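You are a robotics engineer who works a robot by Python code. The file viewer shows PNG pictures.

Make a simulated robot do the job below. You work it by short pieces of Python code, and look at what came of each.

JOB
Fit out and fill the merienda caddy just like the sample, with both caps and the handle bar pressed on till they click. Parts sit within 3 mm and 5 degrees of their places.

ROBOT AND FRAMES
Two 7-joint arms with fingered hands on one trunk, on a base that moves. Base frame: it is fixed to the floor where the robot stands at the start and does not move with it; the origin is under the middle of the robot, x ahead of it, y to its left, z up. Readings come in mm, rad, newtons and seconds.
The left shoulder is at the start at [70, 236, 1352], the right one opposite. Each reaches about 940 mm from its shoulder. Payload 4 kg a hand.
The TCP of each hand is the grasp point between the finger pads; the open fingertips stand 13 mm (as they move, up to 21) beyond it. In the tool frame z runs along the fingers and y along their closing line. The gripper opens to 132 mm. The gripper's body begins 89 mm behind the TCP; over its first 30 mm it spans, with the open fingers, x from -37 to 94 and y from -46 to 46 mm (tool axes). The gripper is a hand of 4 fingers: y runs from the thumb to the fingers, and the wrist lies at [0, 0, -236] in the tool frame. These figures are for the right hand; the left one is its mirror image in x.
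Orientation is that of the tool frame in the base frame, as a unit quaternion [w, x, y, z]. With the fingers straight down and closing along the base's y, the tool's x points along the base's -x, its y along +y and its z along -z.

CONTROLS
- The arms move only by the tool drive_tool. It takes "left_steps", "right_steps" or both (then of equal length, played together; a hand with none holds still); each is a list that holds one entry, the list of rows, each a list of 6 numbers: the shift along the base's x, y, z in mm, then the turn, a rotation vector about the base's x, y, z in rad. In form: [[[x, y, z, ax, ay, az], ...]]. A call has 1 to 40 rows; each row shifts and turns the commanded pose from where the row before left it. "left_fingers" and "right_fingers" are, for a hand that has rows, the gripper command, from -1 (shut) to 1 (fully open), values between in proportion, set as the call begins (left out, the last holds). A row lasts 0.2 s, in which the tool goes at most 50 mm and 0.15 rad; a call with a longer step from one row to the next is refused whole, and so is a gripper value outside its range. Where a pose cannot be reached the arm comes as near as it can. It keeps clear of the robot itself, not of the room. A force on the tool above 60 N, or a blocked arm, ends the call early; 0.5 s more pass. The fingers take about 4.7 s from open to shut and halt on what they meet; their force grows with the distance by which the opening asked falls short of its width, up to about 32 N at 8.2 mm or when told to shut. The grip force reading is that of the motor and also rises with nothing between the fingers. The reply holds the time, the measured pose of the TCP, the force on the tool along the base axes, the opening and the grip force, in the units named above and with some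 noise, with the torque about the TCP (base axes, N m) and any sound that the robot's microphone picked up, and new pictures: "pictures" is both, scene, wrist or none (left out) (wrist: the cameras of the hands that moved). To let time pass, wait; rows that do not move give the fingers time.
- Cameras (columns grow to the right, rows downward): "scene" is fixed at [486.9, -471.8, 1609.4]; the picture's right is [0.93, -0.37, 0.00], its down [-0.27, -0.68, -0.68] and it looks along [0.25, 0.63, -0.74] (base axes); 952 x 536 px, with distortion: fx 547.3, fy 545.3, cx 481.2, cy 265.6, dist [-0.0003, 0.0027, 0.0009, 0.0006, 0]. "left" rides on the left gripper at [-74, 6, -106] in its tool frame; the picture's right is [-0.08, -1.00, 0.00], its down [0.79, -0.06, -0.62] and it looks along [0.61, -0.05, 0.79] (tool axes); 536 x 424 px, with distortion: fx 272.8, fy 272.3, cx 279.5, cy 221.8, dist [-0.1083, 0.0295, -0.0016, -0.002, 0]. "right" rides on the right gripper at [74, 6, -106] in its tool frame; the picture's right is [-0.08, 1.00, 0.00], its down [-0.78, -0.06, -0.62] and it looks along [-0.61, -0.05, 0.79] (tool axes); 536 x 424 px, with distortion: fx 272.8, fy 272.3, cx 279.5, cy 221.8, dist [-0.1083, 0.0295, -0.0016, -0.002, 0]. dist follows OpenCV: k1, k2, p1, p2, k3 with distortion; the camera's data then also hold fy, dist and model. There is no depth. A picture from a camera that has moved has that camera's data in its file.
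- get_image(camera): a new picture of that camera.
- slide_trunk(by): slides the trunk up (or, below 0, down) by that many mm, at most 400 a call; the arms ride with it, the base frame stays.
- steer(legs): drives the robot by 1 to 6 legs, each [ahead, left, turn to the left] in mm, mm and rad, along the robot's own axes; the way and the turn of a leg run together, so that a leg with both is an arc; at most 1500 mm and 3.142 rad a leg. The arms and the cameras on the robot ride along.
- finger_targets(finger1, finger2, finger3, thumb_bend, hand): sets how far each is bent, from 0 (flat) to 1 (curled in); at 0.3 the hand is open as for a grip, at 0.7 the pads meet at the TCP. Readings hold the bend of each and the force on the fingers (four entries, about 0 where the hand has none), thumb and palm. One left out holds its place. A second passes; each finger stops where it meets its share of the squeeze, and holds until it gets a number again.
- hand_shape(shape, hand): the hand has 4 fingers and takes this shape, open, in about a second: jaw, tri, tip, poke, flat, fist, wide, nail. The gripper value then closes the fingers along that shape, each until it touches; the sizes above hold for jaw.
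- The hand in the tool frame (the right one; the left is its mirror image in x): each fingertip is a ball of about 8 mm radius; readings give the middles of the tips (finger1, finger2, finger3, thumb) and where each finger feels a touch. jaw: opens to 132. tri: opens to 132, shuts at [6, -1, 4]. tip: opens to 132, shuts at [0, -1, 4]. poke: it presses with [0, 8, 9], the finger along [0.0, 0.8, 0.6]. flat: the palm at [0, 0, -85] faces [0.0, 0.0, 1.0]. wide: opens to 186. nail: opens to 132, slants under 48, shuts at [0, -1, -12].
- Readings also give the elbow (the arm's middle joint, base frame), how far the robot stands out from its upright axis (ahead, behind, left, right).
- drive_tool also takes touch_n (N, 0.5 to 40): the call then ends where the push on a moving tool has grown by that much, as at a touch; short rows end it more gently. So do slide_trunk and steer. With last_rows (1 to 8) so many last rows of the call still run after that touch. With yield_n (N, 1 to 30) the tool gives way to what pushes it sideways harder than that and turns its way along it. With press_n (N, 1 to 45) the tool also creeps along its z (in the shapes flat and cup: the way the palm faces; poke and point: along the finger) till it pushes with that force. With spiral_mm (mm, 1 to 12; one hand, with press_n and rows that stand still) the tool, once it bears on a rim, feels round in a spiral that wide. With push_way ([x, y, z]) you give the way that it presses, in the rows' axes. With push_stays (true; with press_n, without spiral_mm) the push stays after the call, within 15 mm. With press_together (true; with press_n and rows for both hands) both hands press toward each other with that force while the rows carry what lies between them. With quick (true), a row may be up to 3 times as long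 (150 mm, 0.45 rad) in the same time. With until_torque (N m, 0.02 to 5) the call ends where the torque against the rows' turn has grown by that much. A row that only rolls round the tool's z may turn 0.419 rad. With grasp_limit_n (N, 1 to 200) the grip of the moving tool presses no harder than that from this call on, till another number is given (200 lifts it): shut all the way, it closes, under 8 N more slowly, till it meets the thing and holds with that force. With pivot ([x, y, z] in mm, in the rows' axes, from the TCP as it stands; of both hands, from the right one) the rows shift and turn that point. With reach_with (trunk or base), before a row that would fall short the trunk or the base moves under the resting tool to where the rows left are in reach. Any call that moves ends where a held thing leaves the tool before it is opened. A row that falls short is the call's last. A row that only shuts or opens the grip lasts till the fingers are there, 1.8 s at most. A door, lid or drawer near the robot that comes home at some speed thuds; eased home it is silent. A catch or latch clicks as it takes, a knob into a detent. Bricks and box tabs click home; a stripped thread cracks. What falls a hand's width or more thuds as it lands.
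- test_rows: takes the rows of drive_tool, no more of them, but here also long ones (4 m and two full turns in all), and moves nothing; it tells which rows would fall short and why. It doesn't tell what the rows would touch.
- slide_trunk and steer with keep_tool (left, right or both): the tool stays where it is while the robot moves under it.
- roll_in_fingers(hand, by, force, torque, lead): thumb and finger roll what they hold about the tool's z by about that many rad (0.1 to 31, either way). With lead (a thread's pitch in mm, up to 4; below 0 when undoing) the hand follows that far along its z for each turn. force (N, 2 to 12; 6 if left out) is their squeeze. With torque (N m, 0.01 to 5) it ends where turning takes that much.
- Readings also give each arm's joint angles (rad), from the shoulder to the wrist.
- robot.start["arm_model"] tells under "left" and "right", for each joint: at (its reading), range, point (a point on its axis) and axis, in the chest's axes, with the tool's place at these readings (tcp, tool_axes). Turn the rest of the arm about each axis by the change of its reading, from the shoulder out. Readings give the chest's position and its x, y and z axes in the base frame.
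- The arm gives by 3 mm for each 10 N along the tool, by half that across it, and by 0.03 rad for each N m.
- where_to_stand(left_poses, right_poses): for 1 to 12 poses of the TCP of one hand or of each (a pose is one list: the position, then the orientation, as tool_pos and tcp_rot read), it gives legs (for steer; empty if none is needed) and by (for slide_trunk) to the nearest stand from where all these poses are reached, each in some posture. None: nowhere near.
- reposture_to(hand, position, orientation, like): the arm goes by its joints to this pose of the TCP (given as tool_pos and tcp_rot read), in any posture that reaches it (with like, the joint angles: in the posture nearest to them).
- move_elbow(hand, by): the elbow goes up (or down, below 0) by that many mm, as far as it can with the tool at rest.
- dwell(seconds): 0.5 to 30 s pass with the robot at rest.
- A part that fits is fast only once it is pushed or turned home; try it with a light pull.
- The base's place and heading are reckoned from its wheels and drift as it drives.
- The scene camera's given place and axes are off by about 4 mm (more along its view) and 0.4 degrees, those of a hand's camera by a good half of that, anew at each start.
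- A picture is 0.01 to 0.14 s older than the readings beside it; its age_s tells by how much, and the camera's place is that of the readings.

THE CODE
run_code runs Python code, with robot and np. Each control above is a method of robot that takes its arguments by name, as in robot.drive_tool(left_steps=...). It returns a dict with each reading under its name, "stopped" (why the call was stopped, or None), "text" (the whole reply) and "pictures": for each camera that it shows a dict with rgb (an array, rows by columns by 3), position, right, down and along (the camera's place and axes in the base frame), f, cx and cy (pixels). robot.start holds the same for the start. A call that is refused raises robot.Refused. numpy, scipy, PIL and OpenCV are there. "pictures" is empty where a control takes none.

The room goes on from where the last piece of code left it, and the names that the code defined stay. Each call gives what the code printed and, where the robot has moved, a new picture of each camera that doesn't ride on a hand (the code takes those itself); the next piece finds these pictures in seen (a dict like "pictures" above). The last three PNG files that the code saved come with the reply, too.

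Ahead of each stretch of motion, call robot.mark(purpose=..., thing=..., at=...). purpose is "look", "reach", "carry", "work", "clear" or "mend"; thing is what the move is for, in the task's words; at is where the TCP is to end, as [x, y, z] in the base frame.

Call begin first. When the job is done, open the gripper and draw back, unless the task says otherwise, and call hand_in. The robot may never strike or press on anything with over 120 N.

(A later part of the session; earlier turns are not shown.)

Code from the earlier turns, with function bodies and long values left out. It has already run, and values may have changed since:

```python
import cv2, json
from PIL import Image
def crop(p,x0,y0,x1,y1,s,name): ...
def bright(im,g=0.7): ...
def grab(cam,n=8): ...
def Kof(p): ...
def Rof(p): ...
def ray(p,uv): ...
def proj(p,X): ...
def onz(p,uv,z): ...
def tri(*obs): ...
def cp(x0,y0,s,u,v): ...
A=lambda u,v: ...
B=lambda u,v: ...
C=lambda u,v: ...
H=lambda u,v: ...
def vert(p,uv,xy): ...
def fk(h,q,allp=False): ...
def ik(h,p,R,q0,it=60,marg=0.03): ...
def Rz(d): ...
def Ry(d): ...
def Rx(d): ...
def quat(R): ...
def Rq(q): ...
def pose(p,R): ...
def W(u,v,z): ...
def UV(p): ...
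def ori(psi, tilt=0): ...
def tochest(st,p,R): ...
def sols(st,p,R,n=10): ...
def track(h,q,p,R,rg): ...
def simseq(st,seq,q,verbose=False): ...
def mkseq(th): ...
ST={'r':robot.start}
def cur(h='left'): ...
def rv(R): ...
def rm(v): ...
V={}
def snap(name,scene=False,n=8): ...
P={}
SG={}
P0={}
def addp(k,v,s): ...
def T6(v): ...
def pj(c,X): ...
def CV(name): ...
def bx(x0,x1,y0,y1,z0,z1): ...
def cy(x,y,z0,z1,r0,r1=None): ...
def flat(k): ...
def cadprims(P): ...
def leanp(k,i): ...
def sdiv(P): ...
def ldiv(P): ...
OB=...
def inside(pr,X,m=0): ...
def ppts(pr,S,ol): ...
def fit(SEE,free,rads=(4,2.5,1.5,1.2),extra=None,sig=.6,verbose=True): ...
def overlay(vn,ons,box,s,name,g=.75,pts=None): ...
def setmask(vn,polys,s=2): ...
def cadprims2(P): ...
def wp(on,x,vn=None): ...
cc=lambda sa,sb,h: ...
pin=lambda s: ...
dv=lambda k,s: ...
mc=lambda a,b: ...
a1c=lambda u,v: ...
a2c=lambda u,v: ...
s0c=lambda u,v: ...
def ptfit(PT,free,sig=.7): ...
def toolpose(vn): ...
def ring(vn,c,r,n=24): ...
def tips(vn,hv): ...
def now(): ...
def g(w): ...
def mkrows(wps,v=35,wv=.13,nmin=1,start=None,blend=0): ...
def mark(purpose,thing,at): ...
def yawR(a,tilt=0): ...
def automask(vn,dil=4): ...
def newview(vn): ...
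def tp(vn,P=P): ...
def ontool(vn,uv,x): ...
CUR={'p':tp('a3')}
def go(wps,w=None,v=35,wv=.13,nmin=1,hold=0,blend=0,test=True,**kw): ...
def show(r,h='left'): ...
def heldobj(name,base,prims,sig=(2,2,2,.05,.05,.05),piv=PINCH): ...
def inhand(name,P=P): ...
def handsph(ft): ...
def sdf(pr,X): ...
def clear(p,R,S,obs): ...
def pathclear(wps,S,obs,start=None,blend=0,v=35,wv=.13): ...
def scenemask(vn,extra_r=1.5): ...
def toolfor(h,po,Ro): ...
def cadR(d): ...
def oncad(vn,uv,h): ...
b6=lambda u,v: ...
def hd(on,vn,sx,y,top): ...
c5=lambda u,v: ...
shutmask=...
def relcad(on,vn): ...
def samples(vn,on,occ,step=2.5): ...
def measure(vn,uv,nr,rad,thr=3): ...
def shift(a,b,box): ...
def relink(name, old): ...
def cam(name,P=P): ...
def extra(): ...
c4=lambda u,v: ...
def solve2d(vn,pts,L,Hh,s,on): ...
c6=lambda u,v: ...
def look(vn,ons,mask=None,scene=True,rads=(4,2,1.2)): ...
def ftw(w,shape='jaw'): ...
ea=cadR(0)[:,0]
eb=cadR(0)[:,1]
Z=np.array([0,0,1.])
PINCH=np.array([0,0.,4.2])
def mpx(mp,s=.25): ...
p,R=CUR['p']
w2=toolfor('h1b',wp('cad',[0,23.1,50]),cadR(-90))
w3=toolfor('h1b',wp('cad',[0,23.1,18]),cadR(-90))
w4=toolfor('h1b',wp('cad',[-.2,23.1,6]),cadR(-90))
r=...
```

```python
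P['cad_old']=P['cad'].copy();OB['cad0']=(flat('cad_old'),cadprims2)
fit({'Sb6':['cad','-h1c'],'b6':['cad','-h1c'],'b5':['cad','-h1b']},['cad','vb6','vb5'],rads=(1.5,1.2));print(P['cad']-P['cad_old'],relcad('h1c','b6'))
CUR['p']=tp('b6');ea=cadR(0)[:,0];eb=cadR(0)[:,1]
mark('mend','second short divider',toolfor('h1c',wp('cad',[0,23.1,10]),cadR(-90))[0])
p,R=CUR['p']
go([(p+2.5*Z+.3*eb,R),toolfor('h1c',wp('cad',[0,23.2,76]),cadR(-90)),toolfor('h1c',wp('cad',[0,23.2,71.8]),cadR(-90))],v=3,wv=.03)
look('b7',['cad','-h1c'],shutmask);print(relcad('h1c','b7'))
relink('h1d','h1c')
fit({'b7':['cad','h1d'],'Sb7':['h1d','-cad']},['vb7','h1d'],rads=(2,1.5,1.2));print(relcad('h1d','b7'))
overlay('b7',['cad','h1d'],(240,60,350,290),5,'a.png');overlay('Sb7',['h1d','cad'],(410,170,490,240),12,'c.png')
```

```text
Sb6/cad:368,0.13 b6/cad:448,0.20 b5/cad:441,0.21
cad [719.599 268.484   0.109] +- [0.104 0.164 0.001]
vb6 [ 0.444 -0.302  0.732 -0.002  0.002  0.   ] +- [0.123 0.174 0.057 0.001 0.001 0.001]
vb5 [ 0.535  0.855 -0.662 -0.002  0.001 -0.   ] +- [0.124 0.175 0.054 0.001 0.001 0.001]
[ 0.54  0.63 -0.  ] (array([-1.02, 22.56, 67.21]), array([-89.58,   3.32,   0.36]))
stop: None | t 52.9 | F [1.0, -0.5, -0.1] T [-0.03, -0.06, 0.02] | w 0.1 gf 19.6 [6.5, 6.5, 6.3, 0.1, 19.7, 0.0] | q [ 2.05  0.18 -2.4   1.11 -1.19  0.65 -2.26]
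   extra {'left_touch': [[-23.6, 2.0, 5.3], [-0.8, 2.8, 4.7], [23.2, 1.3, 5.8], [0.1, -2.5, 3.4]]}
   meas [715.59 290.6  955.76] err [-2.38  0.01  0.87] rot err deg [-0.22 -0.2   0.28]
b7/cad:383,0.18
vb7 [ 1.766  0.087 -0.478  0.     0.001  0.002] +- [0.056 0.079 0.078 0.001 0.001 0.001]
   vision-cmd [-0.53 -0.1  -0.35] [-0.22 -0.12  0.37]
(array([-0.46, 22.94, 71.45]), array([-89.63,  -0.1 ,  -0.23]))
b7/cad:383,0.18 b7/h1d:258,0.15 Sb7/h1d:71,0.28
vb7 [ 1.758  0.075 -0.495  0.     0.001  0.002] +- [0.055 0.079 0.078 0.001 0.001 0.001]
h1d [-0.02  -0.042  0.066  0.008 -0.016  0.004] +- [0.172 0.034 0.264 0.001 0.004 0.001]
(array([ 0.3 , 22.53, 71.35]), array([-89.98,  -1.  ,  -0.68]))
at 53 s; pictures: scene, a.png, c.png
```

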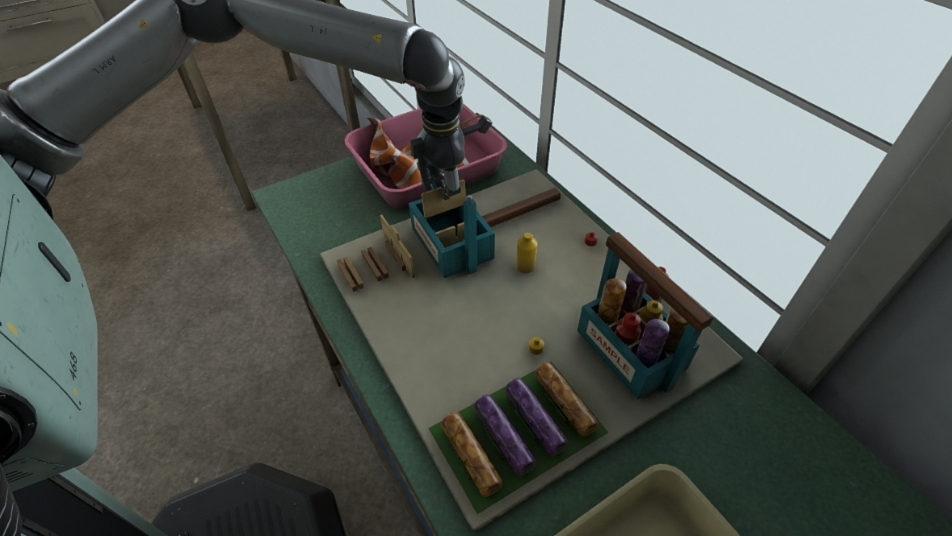

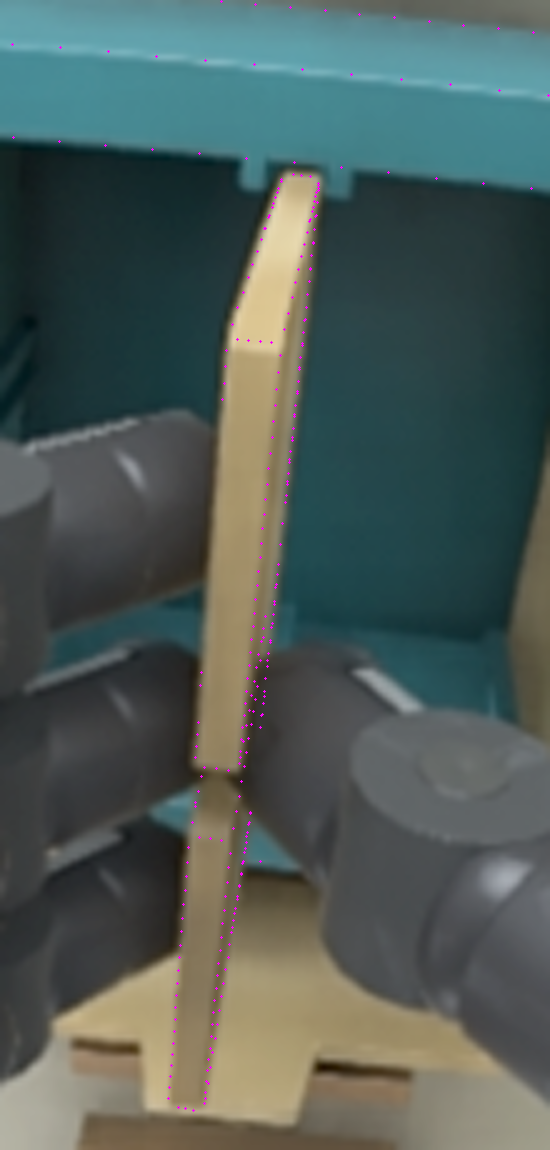

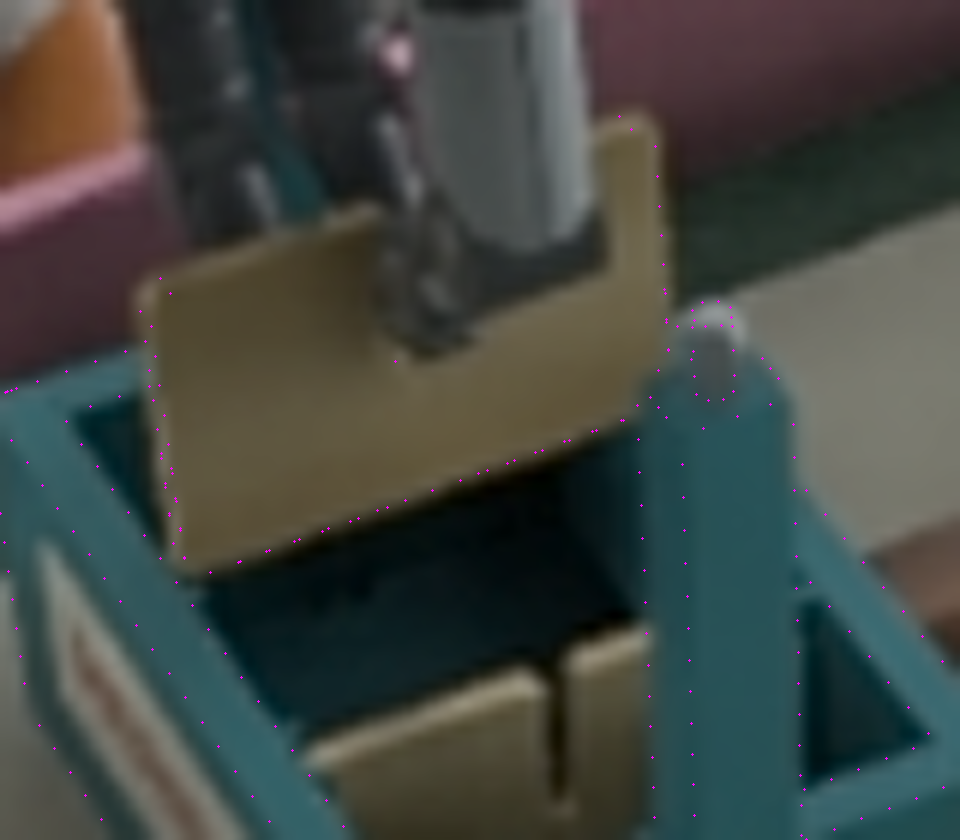

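```python
p,R=CUR['p']=tp('b7')
w2=toolfor('h1d',wp('cad',[0,23.4,45]),cadR(-90));w3=toolfor('h1d',wp('cad',[0,23.3,18]),cadR(-90));w4=toolfor('h1d',wp('cad',[-.2,23.3,6]),cadR(-90))
mark('carry','second short divider',w4[0]+4*Z)
r=go([(p+1.0*eb-.2*Z,R),(p+1.0*eb-5*Z,R)],v=1.1,touch_n=3)
if not r['stopped']: r=go([w2,w3],v=4.5,touch_n=3)
if not r['stopped']: r=go([w4],v=2,touch_n=2.5)
look('b8',['cad','-h1d'],shutmask);print(relcad('h1d','b8'))
overlay('b8',['cad','h1d'],(0,0,536,424),2,'a.png')
```

```text
stop: None | t 54.5 | F [-0.1, -0.4, -0.2] T [-0.01, 0.01, 0.02] | w 0.1 gf 20.3 [6.5, 6.4, 6.1, 0.1, 20.0, 0.0] | q [ 2.05  0.18 -2.4   1.12 -1.19  0.64 -2.25]
   extra {'left_touch': [[-23.1, 2.2, 4.3], [-1.1, 1.2, 3.8], [22.8, 1.9, 4.8], [-0.1, -2.0, 4.3]]}
   meas [715.91 292.61 949.23] err [-1.42  1.14 -0.3 ] rot err deg [ 0.18 -0.05 -0.06]
stop: stopped in row 6 (left hand): the force on the tool changed by as much as was asked; the commanded pose now lies on the row's line, as far along as the tool got | t 56.2 | F [-0.2, -1.5, -0.5] T [-0.03, 0.01, 0.0] | w 0.1 gf 20.2 [7.4, 5.7, 6.8, 0.0, 21.7, 0.1] | q [ 1.99  0.17 -2.37  1.06 -1.23  0.61 -2.3 ]
   extra {'left_touch': [[-23.1, 1.6, 3.6], [-2.1, 2.0, 3.7], [23.1, 2.4, 4.3], [-0.3, -1.6, 3.9]], 'stopped in row 6 (left hand)': "the force on the tool changed by as much as was asked; the commanded pose now lies on the row's line, as far along as the tool got"}
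   meas [718.05 292.09 931.98] err [ 0.04  1.39 30.81] rot err deg [ 0.3  -0.08 -0.1 ]
b8/cad:470,0.21
vb8 [-0.353 -0.4   -0.552 -0.001  0.001  0.001] +- [0.048 0.047 0.038 0.001 0.001 0.   ]
   vision-cmd [ 0.7  -0.31 -0.37] [-0.07  0.07  0.06]
(array([ 0.88, 24.51, 48.45]), array([-90.04,  -0.04,   0.23]))
at 56 s; pictures: scene, a.png
```

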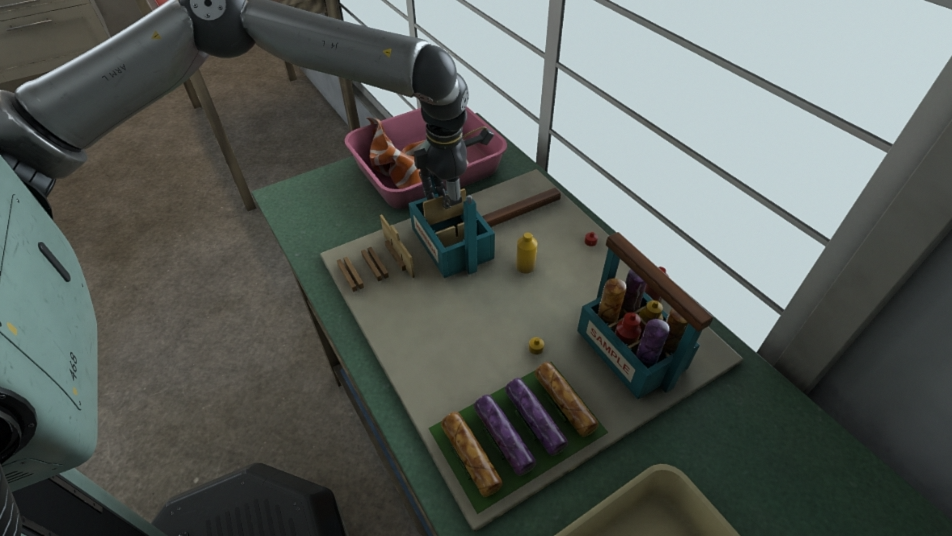

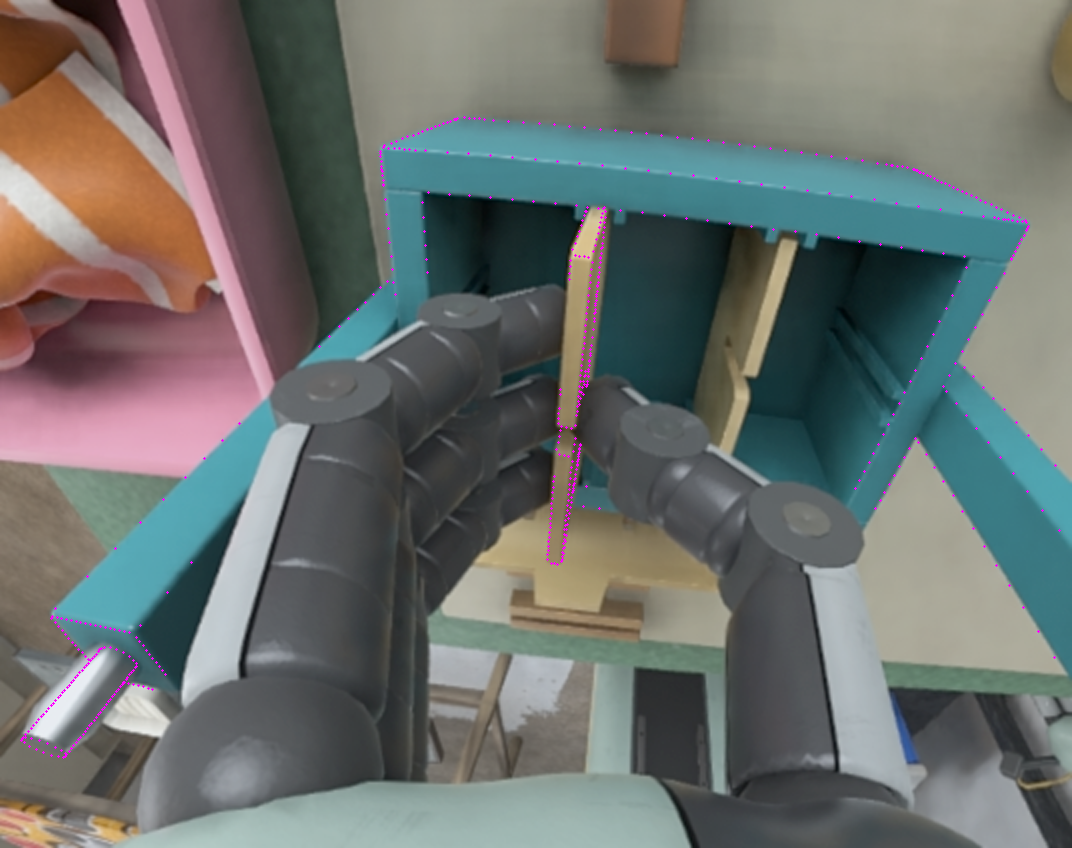

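```python
w2=toolfor('h1d',wp('cad',[0,23.3,45]),cadR(-90));w3=toolfor('h1d',wp('cad',[-.2,23.2,18]),cadR(-90));w4=toolfor('h1d',wp('cad',[-.2,23.2,6]),cadR(-90))
r=go([w2,w3],v=4.5,touch_n=5)
if not r['stopped']: r=go([w4],v=2,touch_n=3)
look('b9',['cad','-h1d'],shutmask);print(relcad('h1d','b9'))
overlay('b9',['cad','h1d'],(0,0,536,424),2,'a.png')
```

```text
stop: None | t 57.9 | F [0.8, 1.8, 1.3] T [0.01, 0.0, 0.01] | w 0.1 gf 20.1 [7.9, 6.3, 6.9, 0.0, 20.1, 0.0] | q [ 1.93  0.18 -2.36  1.06 -1.2   0.57 -2.27]
   extra {'left_touch': [[-22.8, 1.5, 4.0], [-1.0, 2.8, 3.8], [23.8, 2.3, 4.5], [0.3, -1.7, 3.7]]}
   meas [716.94 290.82 902.16] err [-0.89  0.24  0.99] rot err deg [0.01 0.2  0.06]
stop: stopped in row 6 (left hand): the force on the tool changed by as much as was asked; the commanded pose now lies on the row's line, as far along as the tool got | t 59.8 | F [-0.8, 2.1, 0.3] T [0.0, -0.03, 0.01] | w 0.1 gf 19.9 [8.3, 6.2, 6.8, 0.0, 20.1, 0.0] | q [ 1.92  0.18 -2.36  1.06 -1.19  0.56 -2.27]
   extra {'left_touch': [[-23.2, 1.9, 4.0], [-1.6, 1.9, 3.8], [23.8, 1.6, 5.5], [0.0, -1.8, 4.1]], 'stopped in row 6 (left hand)': "the force on the tool changed by as much as was asked; the commanded pose now lies on the row's line, as far along as the tool got"}
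   meas [718.17 290.57 893.69] err [ 0.34 -0.01  4.52] rot err deg [-0.07  0.01  0.03]
b9/cad:355,0.14
vb9 [-0.069 -0.084 -0.797 -0.002  0.001  0.001] +- [0.032 0.054 0.074 0.001 0.001 0.   ]
   vision-cmd [-0.2  -0.22 -0.51] [-0.09  0.05  0.07]
(array([-0.16, 22.81, 10.01]), array([-89.9 ,   0.08,  -0.15]))
at 60 s; pictures: scene, a.png
```

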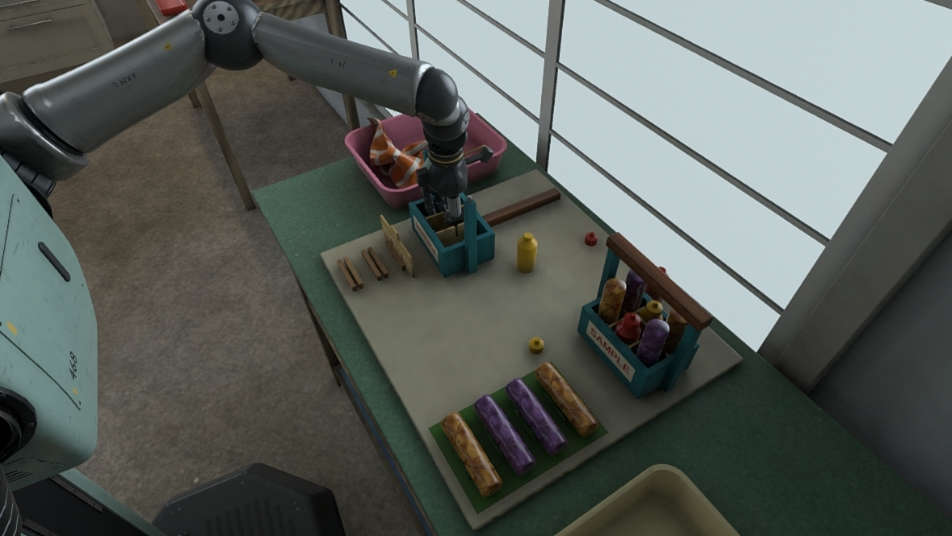

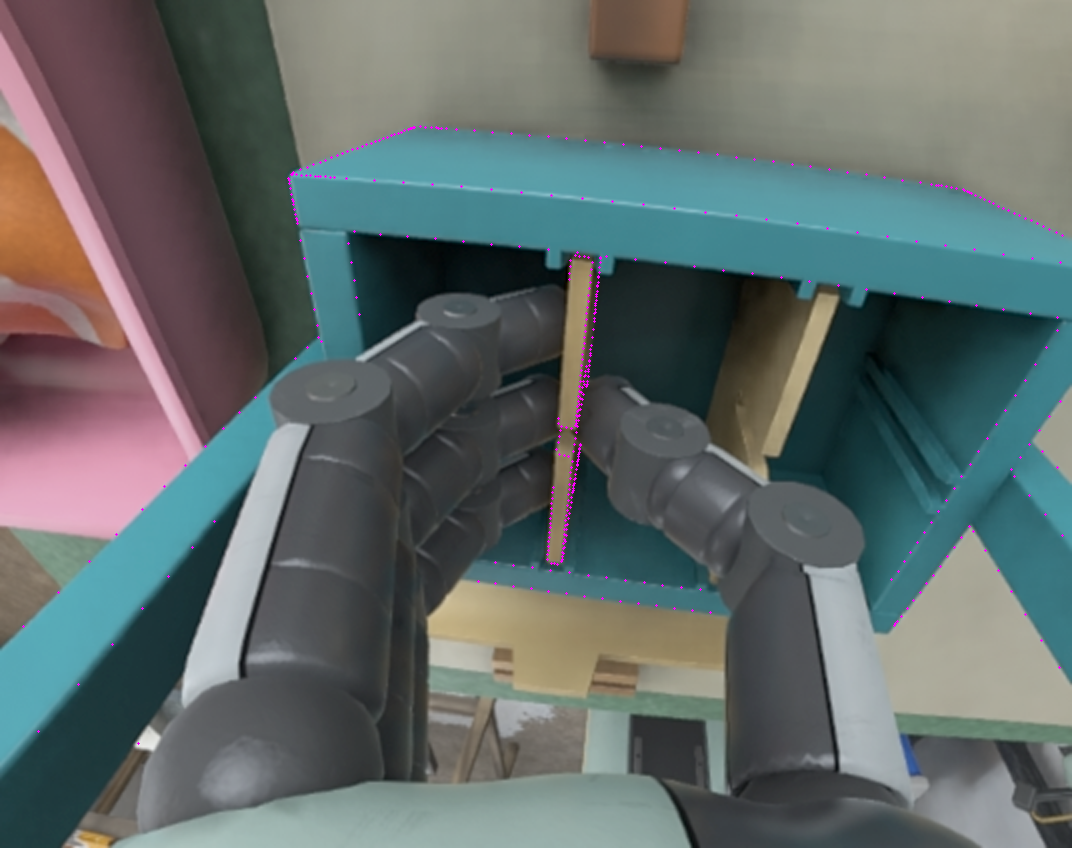

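```python
t,R=tp('b9');box=[t+R@np.array([x,y,z]) for x in (-94,-54) for y in (-14,26) for z in np.linspace(-125,-89,8)]
overlay('Sb9',[],(400,100,520,250),7,'a.png',pts=box)
for tl in (10,14,18):
    Rg=yawR(P['d3'][2]+np.pi/2,tl)@Rx(-7);tg=wp('d3',[0,0,66.5])-Rg@PINCH
    to,Ro=OB['d3'][0](P,None);heldobj('h3',(Rg.T@(to-tg),Rg.T@Ro),ldiv)
    S=handsph(ftw(2,'tip'));w=[toolfor('h3',wp('cad',x),cadR(0)) for x in ([-90,0,85],[0,0,85],[0,0,10])]
    print(tl,pathclear(w[1:],S[S[:,4]>=4],['cad'],start=w[0]))
p,R=CUR['p'];mark('clear','second short divider',p+[0,0,45])
go([],w=14,hold=2)
Rg=yawR(P['d3'][2]+np.pi/2,14)@Rx(-7);tg=wp('d3',[0,0,66.5])-Rg@PINCH
wps=[(p+50*Z,R),(p+75*Z-75*ea-10*eb,R),(tg+75*Z,Rg)]
print(pathclear(wps,handsph(ftw(14)),['cad','d3']))
mark('reach','long divider',tg)
go(wps,v=30)
r=show(robot.hand_shape(shape='tip',hand='left'));print(r['left_fingertips'])
look('c1',['cad','d3','-k3']);overlay('c1',['cad','d3','-k3'],(0,0,536,424),2,'b.png')
```

```text
10 (8.4, 'cam', 'cad', 6, 4)
14 (11.9, 'body', 'cad', 5, 4)
18 (3.5, 'body', 'cad', 5, 4)
stop: None | t 61.4 | F [1.1, -0.4, 0.1] T [0.0, 0.02, 0.0] | w 15.3 gf 0.1 [0.1, 0.0, 0.1, 0.0, 0.0, 0.1] | q [ 1.92  0.18 -2.36  1.06 -1.19  0.56 -2.27]
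   extra {'left_mean force': [-0.27, 0.92, 0.44], 'right_mean force': [0.02, -0.16, -0.07]}
   meas [717.45 290.52 894.57] err [-0.52  0.18  1.39] rot err deg [ 0.08  0.08 -0.09]
(8.7, 'f2', 'cad', 4, 0)
stop: None | t 65.5 | F [-0.1, 1.7, 0.3] T [0.03, 0.03, 0.03] | w 14.8 gf 0.0 [0.1, 0.1, 0.0, 0.1, 0.0, 0.0] | q [ 2.19  0.19 -2.38  1.44 -1.33  0.71 -0.49]
   meas [611.27 276.82 977.05] err [0.13 0.18 0.07] rot err deg [ 0.11  0.38 -0.17]
stop: None | t 66.4 | F [0.3, 0.0, -0.7] T [0.02, -0.02, -0.01] | w 132.0 gf 0.0 [0.1, 0.0, 0.0, 0.1, 0.1, 0.0] | q [ 2.19  0.19 -2.38  1.44 -1.33  0.71 -0.49]
[[-22.7, 94.8, -5.2], [0.2, 73.4, 5.9], [22.7, 99.3, -9.4], [-0.4, -71.2, 4.4]]
c1/cad:369,0.25 c1/d3:134,0.28
vc1 [ 1.319 -1.207  0.114  0.002 -0.001  0.003] +- [0.113 0.129 0.172 0.001 0.001 0.001]
   vision-cmd [-0.07 -0.53  0.33] [ 0.13  0.36 -0.15]
at 66 s; pictures: scene, a.png, b.png
```

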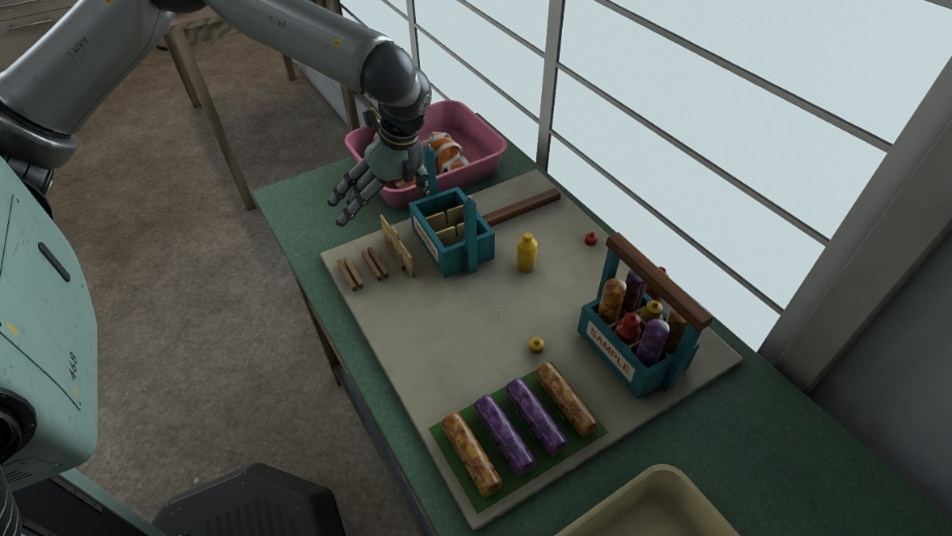

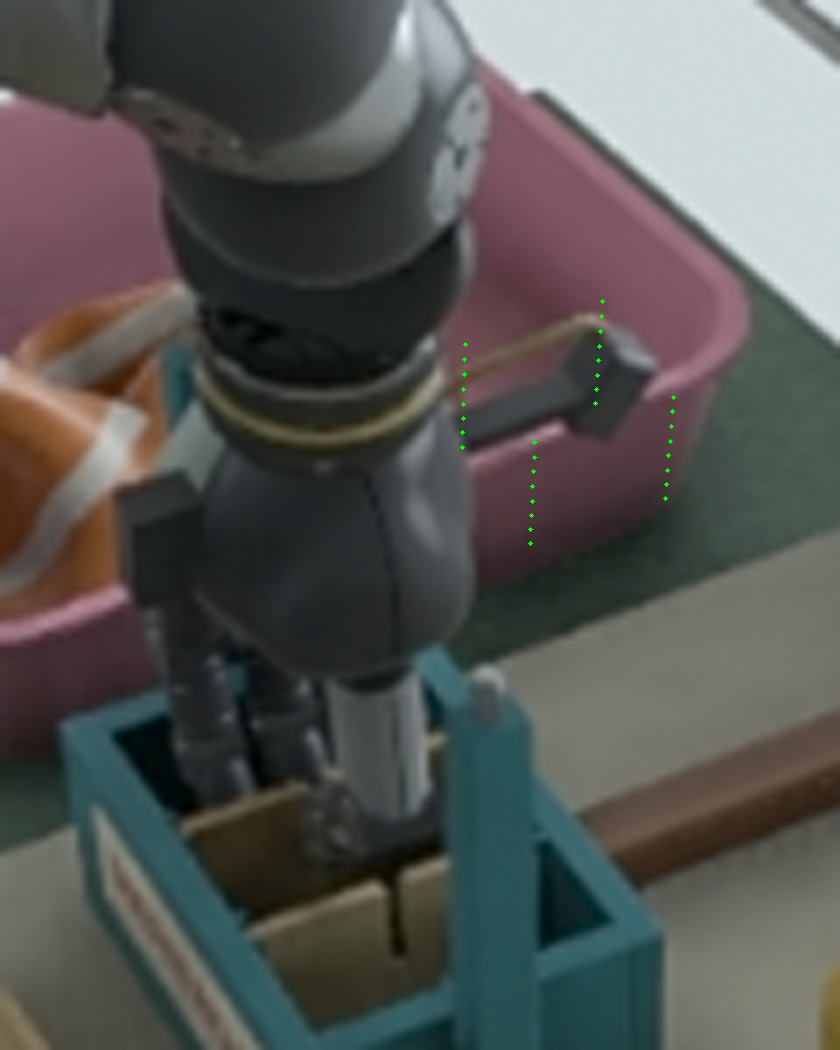

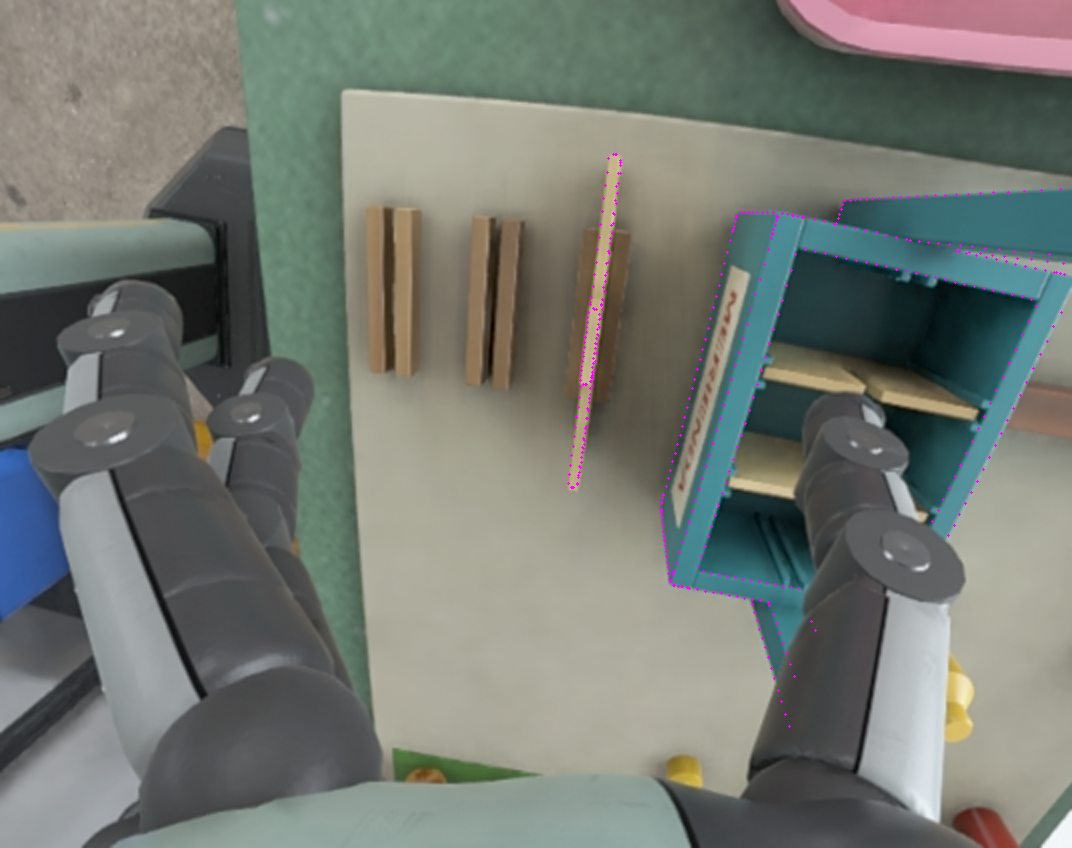

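```python
Rg=yawR(P['d3'][2]+np.pi/2,12)@Rx(-7);tg=wp('d3',[0,0,66.5])-Rg@PINCH
go([(tg+24*Z,Rg)],w=14,nmin=19)
print(ST['r']['left_fingertips'])
look('c2',['cad','d3','-k3'])
SG['dd'][1]=.05;P0['dd']=P['dd'].copy()
fit({'c2':['cad','d3','-k3'],'c1':['cad','d3','-k3'],'Sc1':['cad','d3','-k3'],'b7':['cad','d3','-k3','-h1d'],'b9':['cad','d3','-k3','-h1d'],'a4':['d3','-k3'],'a3':['d3','-k3'],'b1':['d3','-k3']},['vc1','vc2','d3','lean','dd','cad','vb7','vb9'],rads=(2,1.5,1.2));CUR['p']=tp('c2')
overlay('c2',['cad','d3','-k3'],(0,0,536,424),2,'b.png')
```

```text
stop: None | t 70.6 | F [-0.1, -0.3, 0.2] T [-0.03, 0.01, -0.02] | w 13.1 gf 0.0 [0.1, 0.0, 0.1, 0.0, 0.1, 0.0] | q [ 2.1   0.25 -2.35  1.48 -1.26  0.61 -0.41]
   meas [609.21 277.4  926.3 ] err [-1.9   0.62  0.29] rot err deg [ 0.19 -0.24  0.22]
[[-22.8, 102.9, -12.3], [0.1, 14.5, 5.0], [22.9, 101.5, -10.7], [-0.5, -15.5, 3.5]]
c2/cad:287,0.39 c2/d3:151,0.21
vc2 [ 0.198 -1.193 -0.304  0.003  0.001  0.003] +- [0.051 0.088 0.146 0.001 0.001 0.001]
   vision-cmd [-0.89 -0.57  0.09] [ 0.39 -0.17  0.37]
c2/cad:286,0.19 c2/d3:152,0.17 c1/cad:366,0.16 c1/d3:136,0.21 Sc1/cad:432,0.18 Sc1/d3:71,0.19 b7/cad:385,0.19 b7/d3:49,0.40 b9/cad:351,0.16 b9/d3:80,0.56 a4/d3:133,0.28 a3/d3:108,0.46 b1/d3:152,0.30
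vc1 [ 1.161 -1.099 -0.439  0.001 -0.002  0.002] +- [0.12  0.154 0.171 0.001 0.001 0.001]
vc2 [ 0.206 -1.16  -0.835  0.002 -0.     0.002] +- [0.072 0.129 0.153 0.001 0.001 0.001]
d3 [610.377 277.141   0.162] +- [0.088 0.09  0.001]
lean [ 0.    -0.     0.005] +- [0.03  0.03  0.001]
dd [ 2.015 43.184 58.008  4.074 66.066 57.689 14.318 73.238] +- [0.015 0.05  0.05  0.05  0.094 0.077 0.099 0.078]
cad [719.251 268.365   0.108] +- [0.066 0.109 0.001]
vb7 [ 1.44  -0.003 -0.43  -0.     0.002  0.001] +- [0.086 0.133 0.07  0.001 0.001 0.001]
vb9 [-0.338 -0.251 -0.592 -0.     0.003  0.   ] +- [0.074 0.118 0.065 0.001 0.001 0.001]
at 71 s; pictures: scene, b.png
```

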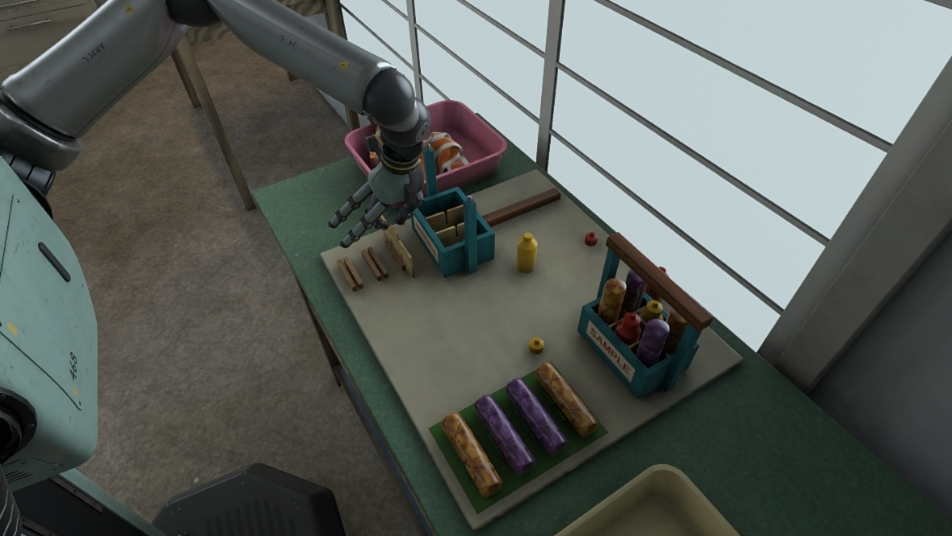

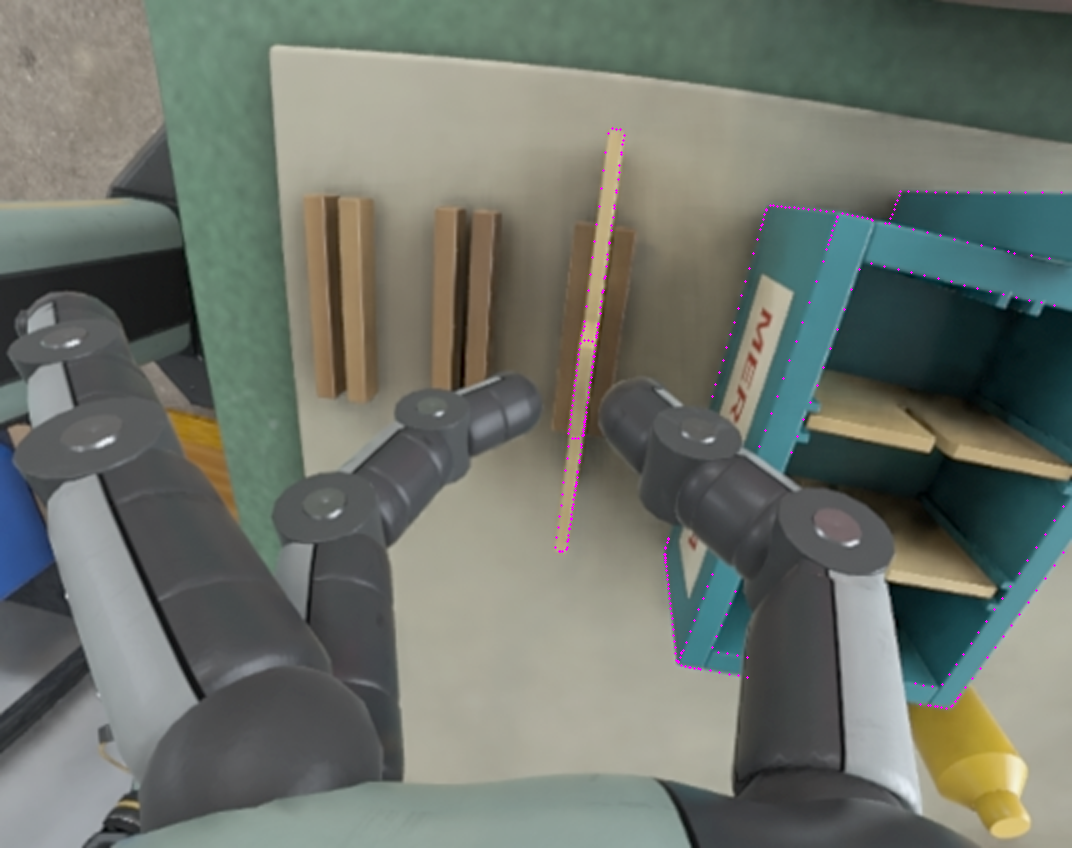

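```python
Rg=yawR(P['d3'][2]+np.pi/2,12)@Rx(-7);tg=wp('d3',[0,0,66.3])-Rg@PINCH
go([(tg,Rg)],v=10)
r=go([],w=0,hold=3,grasp_limit_n=20);print(r['left_fingertips'])
assert r['left_finger forces'][4]>5
to,Ro=OB['d3'][0](P,None);heldobj('h3',(Rg.T@(to-tg),Rg.T@Ro),ldiv)
mark('carry','long divider',toolfor('h3',wp('cad',[0,0,10]),cadR(0))[0])
go([(tg+20*Z,Rg),(tg+88*Z,Rg)],v=22)
tipmask=[[(560,372),(500,365),(395,392),(268,495),(265,560),(120,290),(0,290),(0,800),(420,800),(415,540),(556,435)],shutmask[1]]
look('c3',['cad','-h3'],tipmask);print(relcad('h3','c3'))
overlay('c3',['cad','h3'],(0,0,536,424),2,'a.png');overlay('Sc3',['h3','cad'],(350,150,450,270),9,'b.png')
```

```text
stop: None | t 71.6 | F [0.7, -0.3, -0.1] T [-0.01, 0.02, 0.03] | w 13.1 gf 0.1 [0.0, 0.0, 0.0, 0.0, 0.0, 0.1] | q [ 2.06  0.25 -2.36  1.47 -1.23  0.57 -0.41]
   meas [610.88 276.8  902.08] err [-0.44  0.38  0.27] rot err deg [-0.34 -0.01 -0.32]
stop: None | t 73.1 | F [0.0, -0.6, -0.7] T [-0.01, 0.02, -0.01] | w 0.1 gf 20.1 [0.0, 19.0, 0.0, 0.0, 19.0, 0.0] | q [ 2.06  0.25 -2.36  1.47 -1.23  0.57 -0.41]
   extra {'left_mean force': [-0.07, -0.21, 0.26], 'left_touch': [None, [-0.5, 2.7, 3.6], None, [-0.4, -0.6, 4.4]], 'right_mean force': [-0.24, -0.02, 0.03]}
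   meas [610.81 276.88 902.19] err [-0.52  0.46  0.38] rot err deg [-0.36 -0.04 -0.34]
[[-22.6, 92.8, -3.9], [0.3, 8.3, 4.9], [23.1, 90.2, -2.5], [0.3, -7.5, 3.2]]
stop: None | t 74.6 | F [-0.3, -0.1, -1.2] T [-0.01, 0.0, -0.01] | w 0.1 gf 19.8 [0.0, 18.9, 0.0, 0.0, 18.9, 0.1] | q [ 2.22  0.23 -2.37  1.45 -1.33  0.72 -0.51]
   extra {'left_touch': [None, [-0.2, 2.7, 3.9], None, [-0.1, -0.6, 3.9]]}
   meas [611.36 279.14 990.36] err [0.03 2.73 0.55] rot err deg [-0.29  0.04 -0.39]
c3/cad:284,0.24
vc3 [ 0.697 -0.577  0.029 -0.001 -0.001 -0.   ] +- [0.168 0.154 0.284 0.001 0.001 0.001]
   vision-cmd [ 1.09  2.89 -0.16] [-0.36 -0.04 -0.39]
(array([-105.9 ,   22.77,   87.84]), array([ 2.7 ,  0.26, -0.38]))
at 75 s; pictures: scene, a.png, b.png
```

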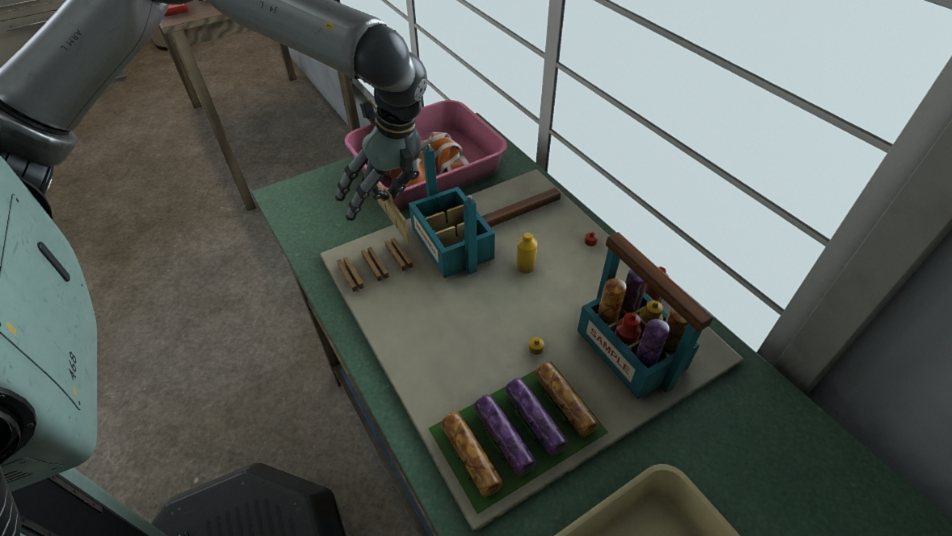

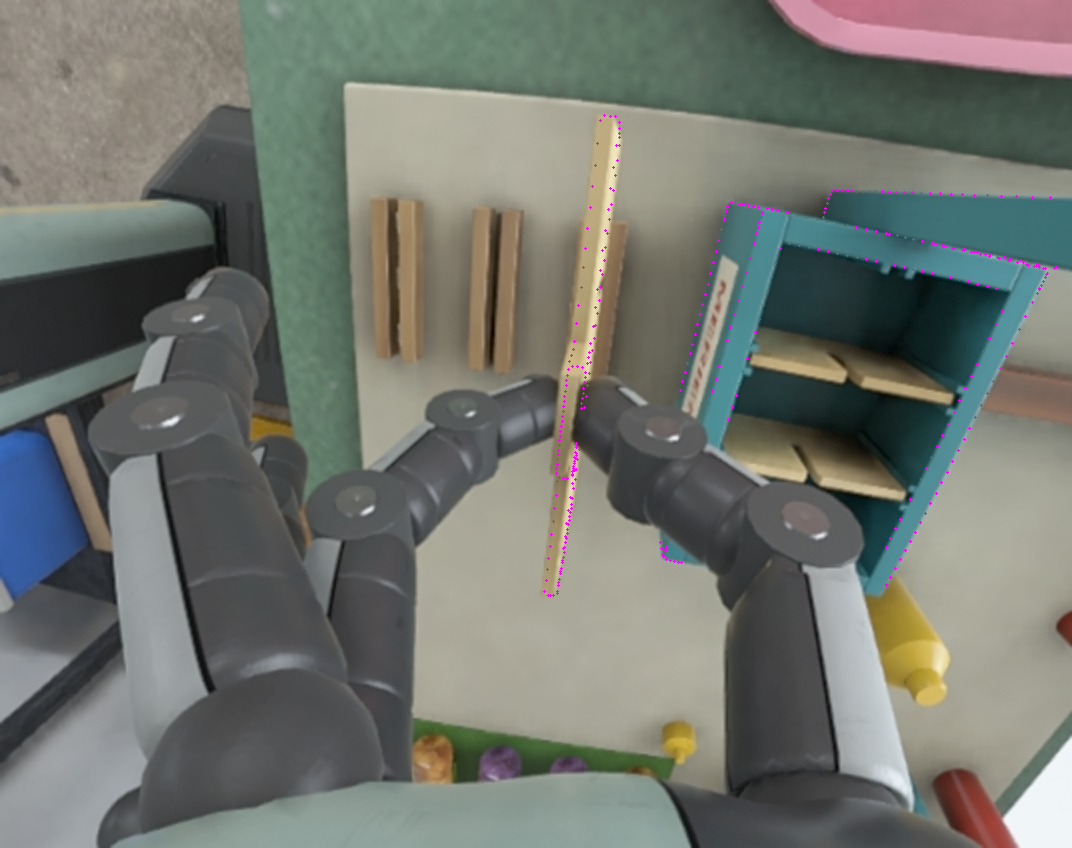

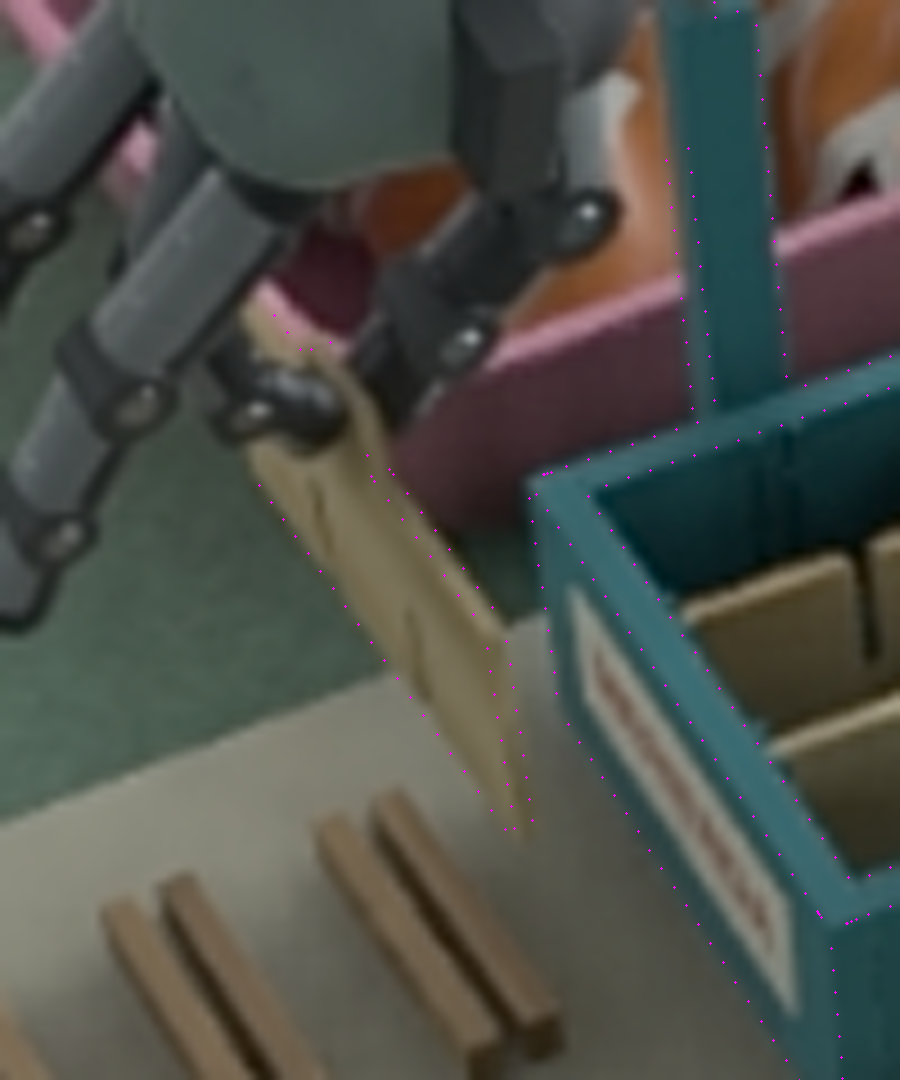

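```python
fit({'c3':['cad','h3'],'Sc3':['h3','-cad']},['vc3','h3'],rads=(2.5,1.5,1.2));print(relcad('h3','c3'));CUR['p']=tp('c3')
wps=[toolfor('h3',wp('cad',x),cadR(0)) for x in ([-65,0,88],[0,0,86],[0,0,77])]
print(pathclear(wps,handsph(ST['r']['left_fingertips']),['cad']))
go(wps[:2]+[wps[2]],v=14)
look('c4',['cad','-h3'],tipmask);print(relcad('h3','c4'))
fit({'c3':['cad','h3'],'Sc3':['h3','-cad'],'c4':['cad','h3'],'Sc4':['h3','-cad']},['vc3','vc4','h3'],rads=(1.5,1.2));print(relcad('h3','c4'));CUR['p']=tp('c4')
overlay('c4',['cad','h3'],(240,35,350,175),8,'a.png');overlay('c4',['cad','h3'],(240,170,350,310),8,'b.png');overlay('Sc4',['h3','cad'],(395,150,495,270),9,'c.png')
```

```text
c3/cad:285,0.25 c3/h3:142,0.19 Sc3/h3:59,0.15
vc3 [ 0.78  -0.597  0.059 -0.001 -0.001  0.   ] +- [0.148 0.152 0.272 0.001 0.001 0.001]
h3 [-0.209  1.336 -0.57   0.025  0.008 -0.003] +- [0.181 0.062 0.452 0.001 0.008 0.001]
(array([-105.39,   22.32,   88.64]), array([ 2.65, -1.2 , -0.74]))
(47.3, 'f3', 'cad', 7, 3)
left hand would fall short: row 6, 7, 8 (row 6: joint 3, 5 at its end (1 is at the shoulder); short by 5.0 mm and 0.0 rad; another posture of the arm reaches the last pose; with reach_with the robot looks for a place from which the rows are in reach)
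left fingertips at the last pose, as now bent (base frame): [[640.0, 279.0, 991.0], [711.0, 266.0, 975.0], [645.0, 234.0, 981.0], [727.0, 268.0, 975.0]]
Traceback (most recent call last):
  File "code50", line 5, in <module>
    go(wps[:2]+[wps[2]],v=14)
    ~~^^^^^^^^^^^^^^^^^^^^^^^
  File "code21", line 8, in go
    if not tx.startswith('every row'): print(tx); raise RuntimeError('out of reach')
                                                  ^^^^^^^^^^^^^^^^^^^^^^^^^^^^^^^^^^
RuntimeError: out of reach
at 75 s; pictures: scene
```

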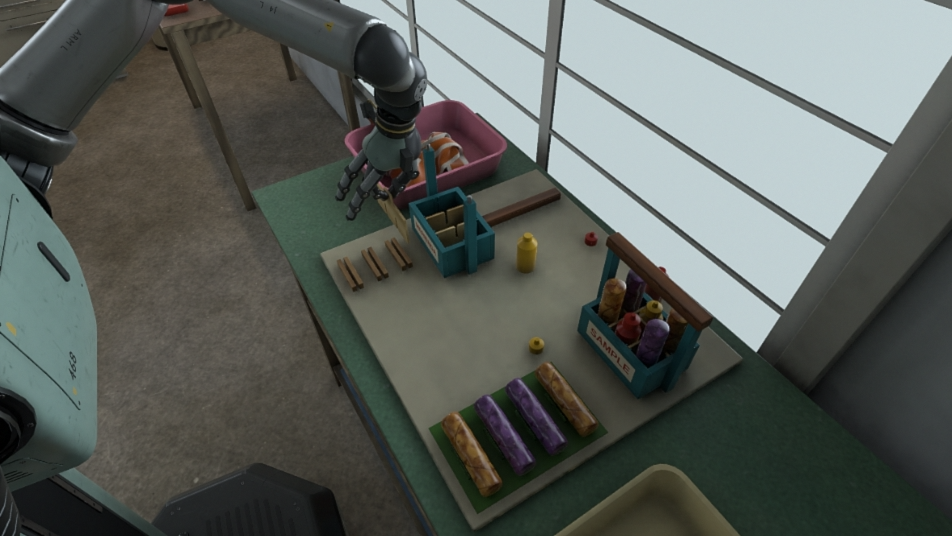

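```python
addp('roll',[16,62],[2,4]);addp('rz',[1.5],[1.])
def rollprims(P): r,h=P['roll'];return [cy(0,0,-h+3,h-3,r),cy(0,0,h-3,h,r,r-3),cy(0,0,-h,-h+3,r-3,r)]
def lying(k): return lambda P,v:(np.array([P[k][0],P[k][1],P['zb'][0]+P['rz'][0]+P['roll'][0]]),Rz(np.degrees(P[k][2]))@Rx(-90))
for i,(a,b) in enumerate([(C(152,495),C(355,835)),(C(316,405),C(527,730)),(C(470,320),C(688,630)),(C(620,245),C(840,535))]):
    c=(onz(CV('S0'),a,849)+onz(CV('S0'),b,849))/2;addp(f'r{i+1}',[c[0],c[1],.158],[5,5,.05]);OB[f'r{i+1}']=(lying(f'r{i+1}'),rollprims)
RL=['r1','r2','r3','r4']
fit({'S0':RL,'a1':RL,'a2':RL,'a5':RL},RL+['roll','rz'],rads=(3,2,1.5))
overlay('S0',RL,(420,340,620,510),5,'a.png');overlay('a2',RL,(220,300,370,380),7,'b.png')
for k in RL:print(UV(wp(k,[0,0,0])))
```

```text
S0/r1:168,0.26 S0/r2:164,0.29 S0/r3:162,0.35 S0/r4:162,0.50 a1/r1:103,0.20 a1/r2:103,0.23 a1/r3:102,0.29 a1/r4:101,0.15 a2/r1:111,0.26 a2/r2:112,0.23 a2/r3:108,0.23 a2/r4:107,0.20 a5/r1:108,0.29 a5/r2:110,0.31 a5/r3:102,0.33 a5/r4:94,0.32
r1 [ 595.204 -156.472    0.16 ] +- [0.08  0.174 0.002]
r2 [ 650.927 -147.268    0.156] +- [0.09  0.192 0.002]
r3 [ 706.653 -138.299    0.154] +- [0.102 0.202 0.002]
r4 [ 762.381 -129.4      0.149] +- [0.119 0.225 0.002]
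roll [16.521 62.551] +- [0.041 0.107]
rz [1.328] +- [0.114]
[ 561.66 -251.58  849.29]
[ 618.13 -251.6   849.29]
[ 674.58 -251.86  849.29]
[ 731.01 -252.18  849.29]
at 75 s; pictures: a.png, b.png
```

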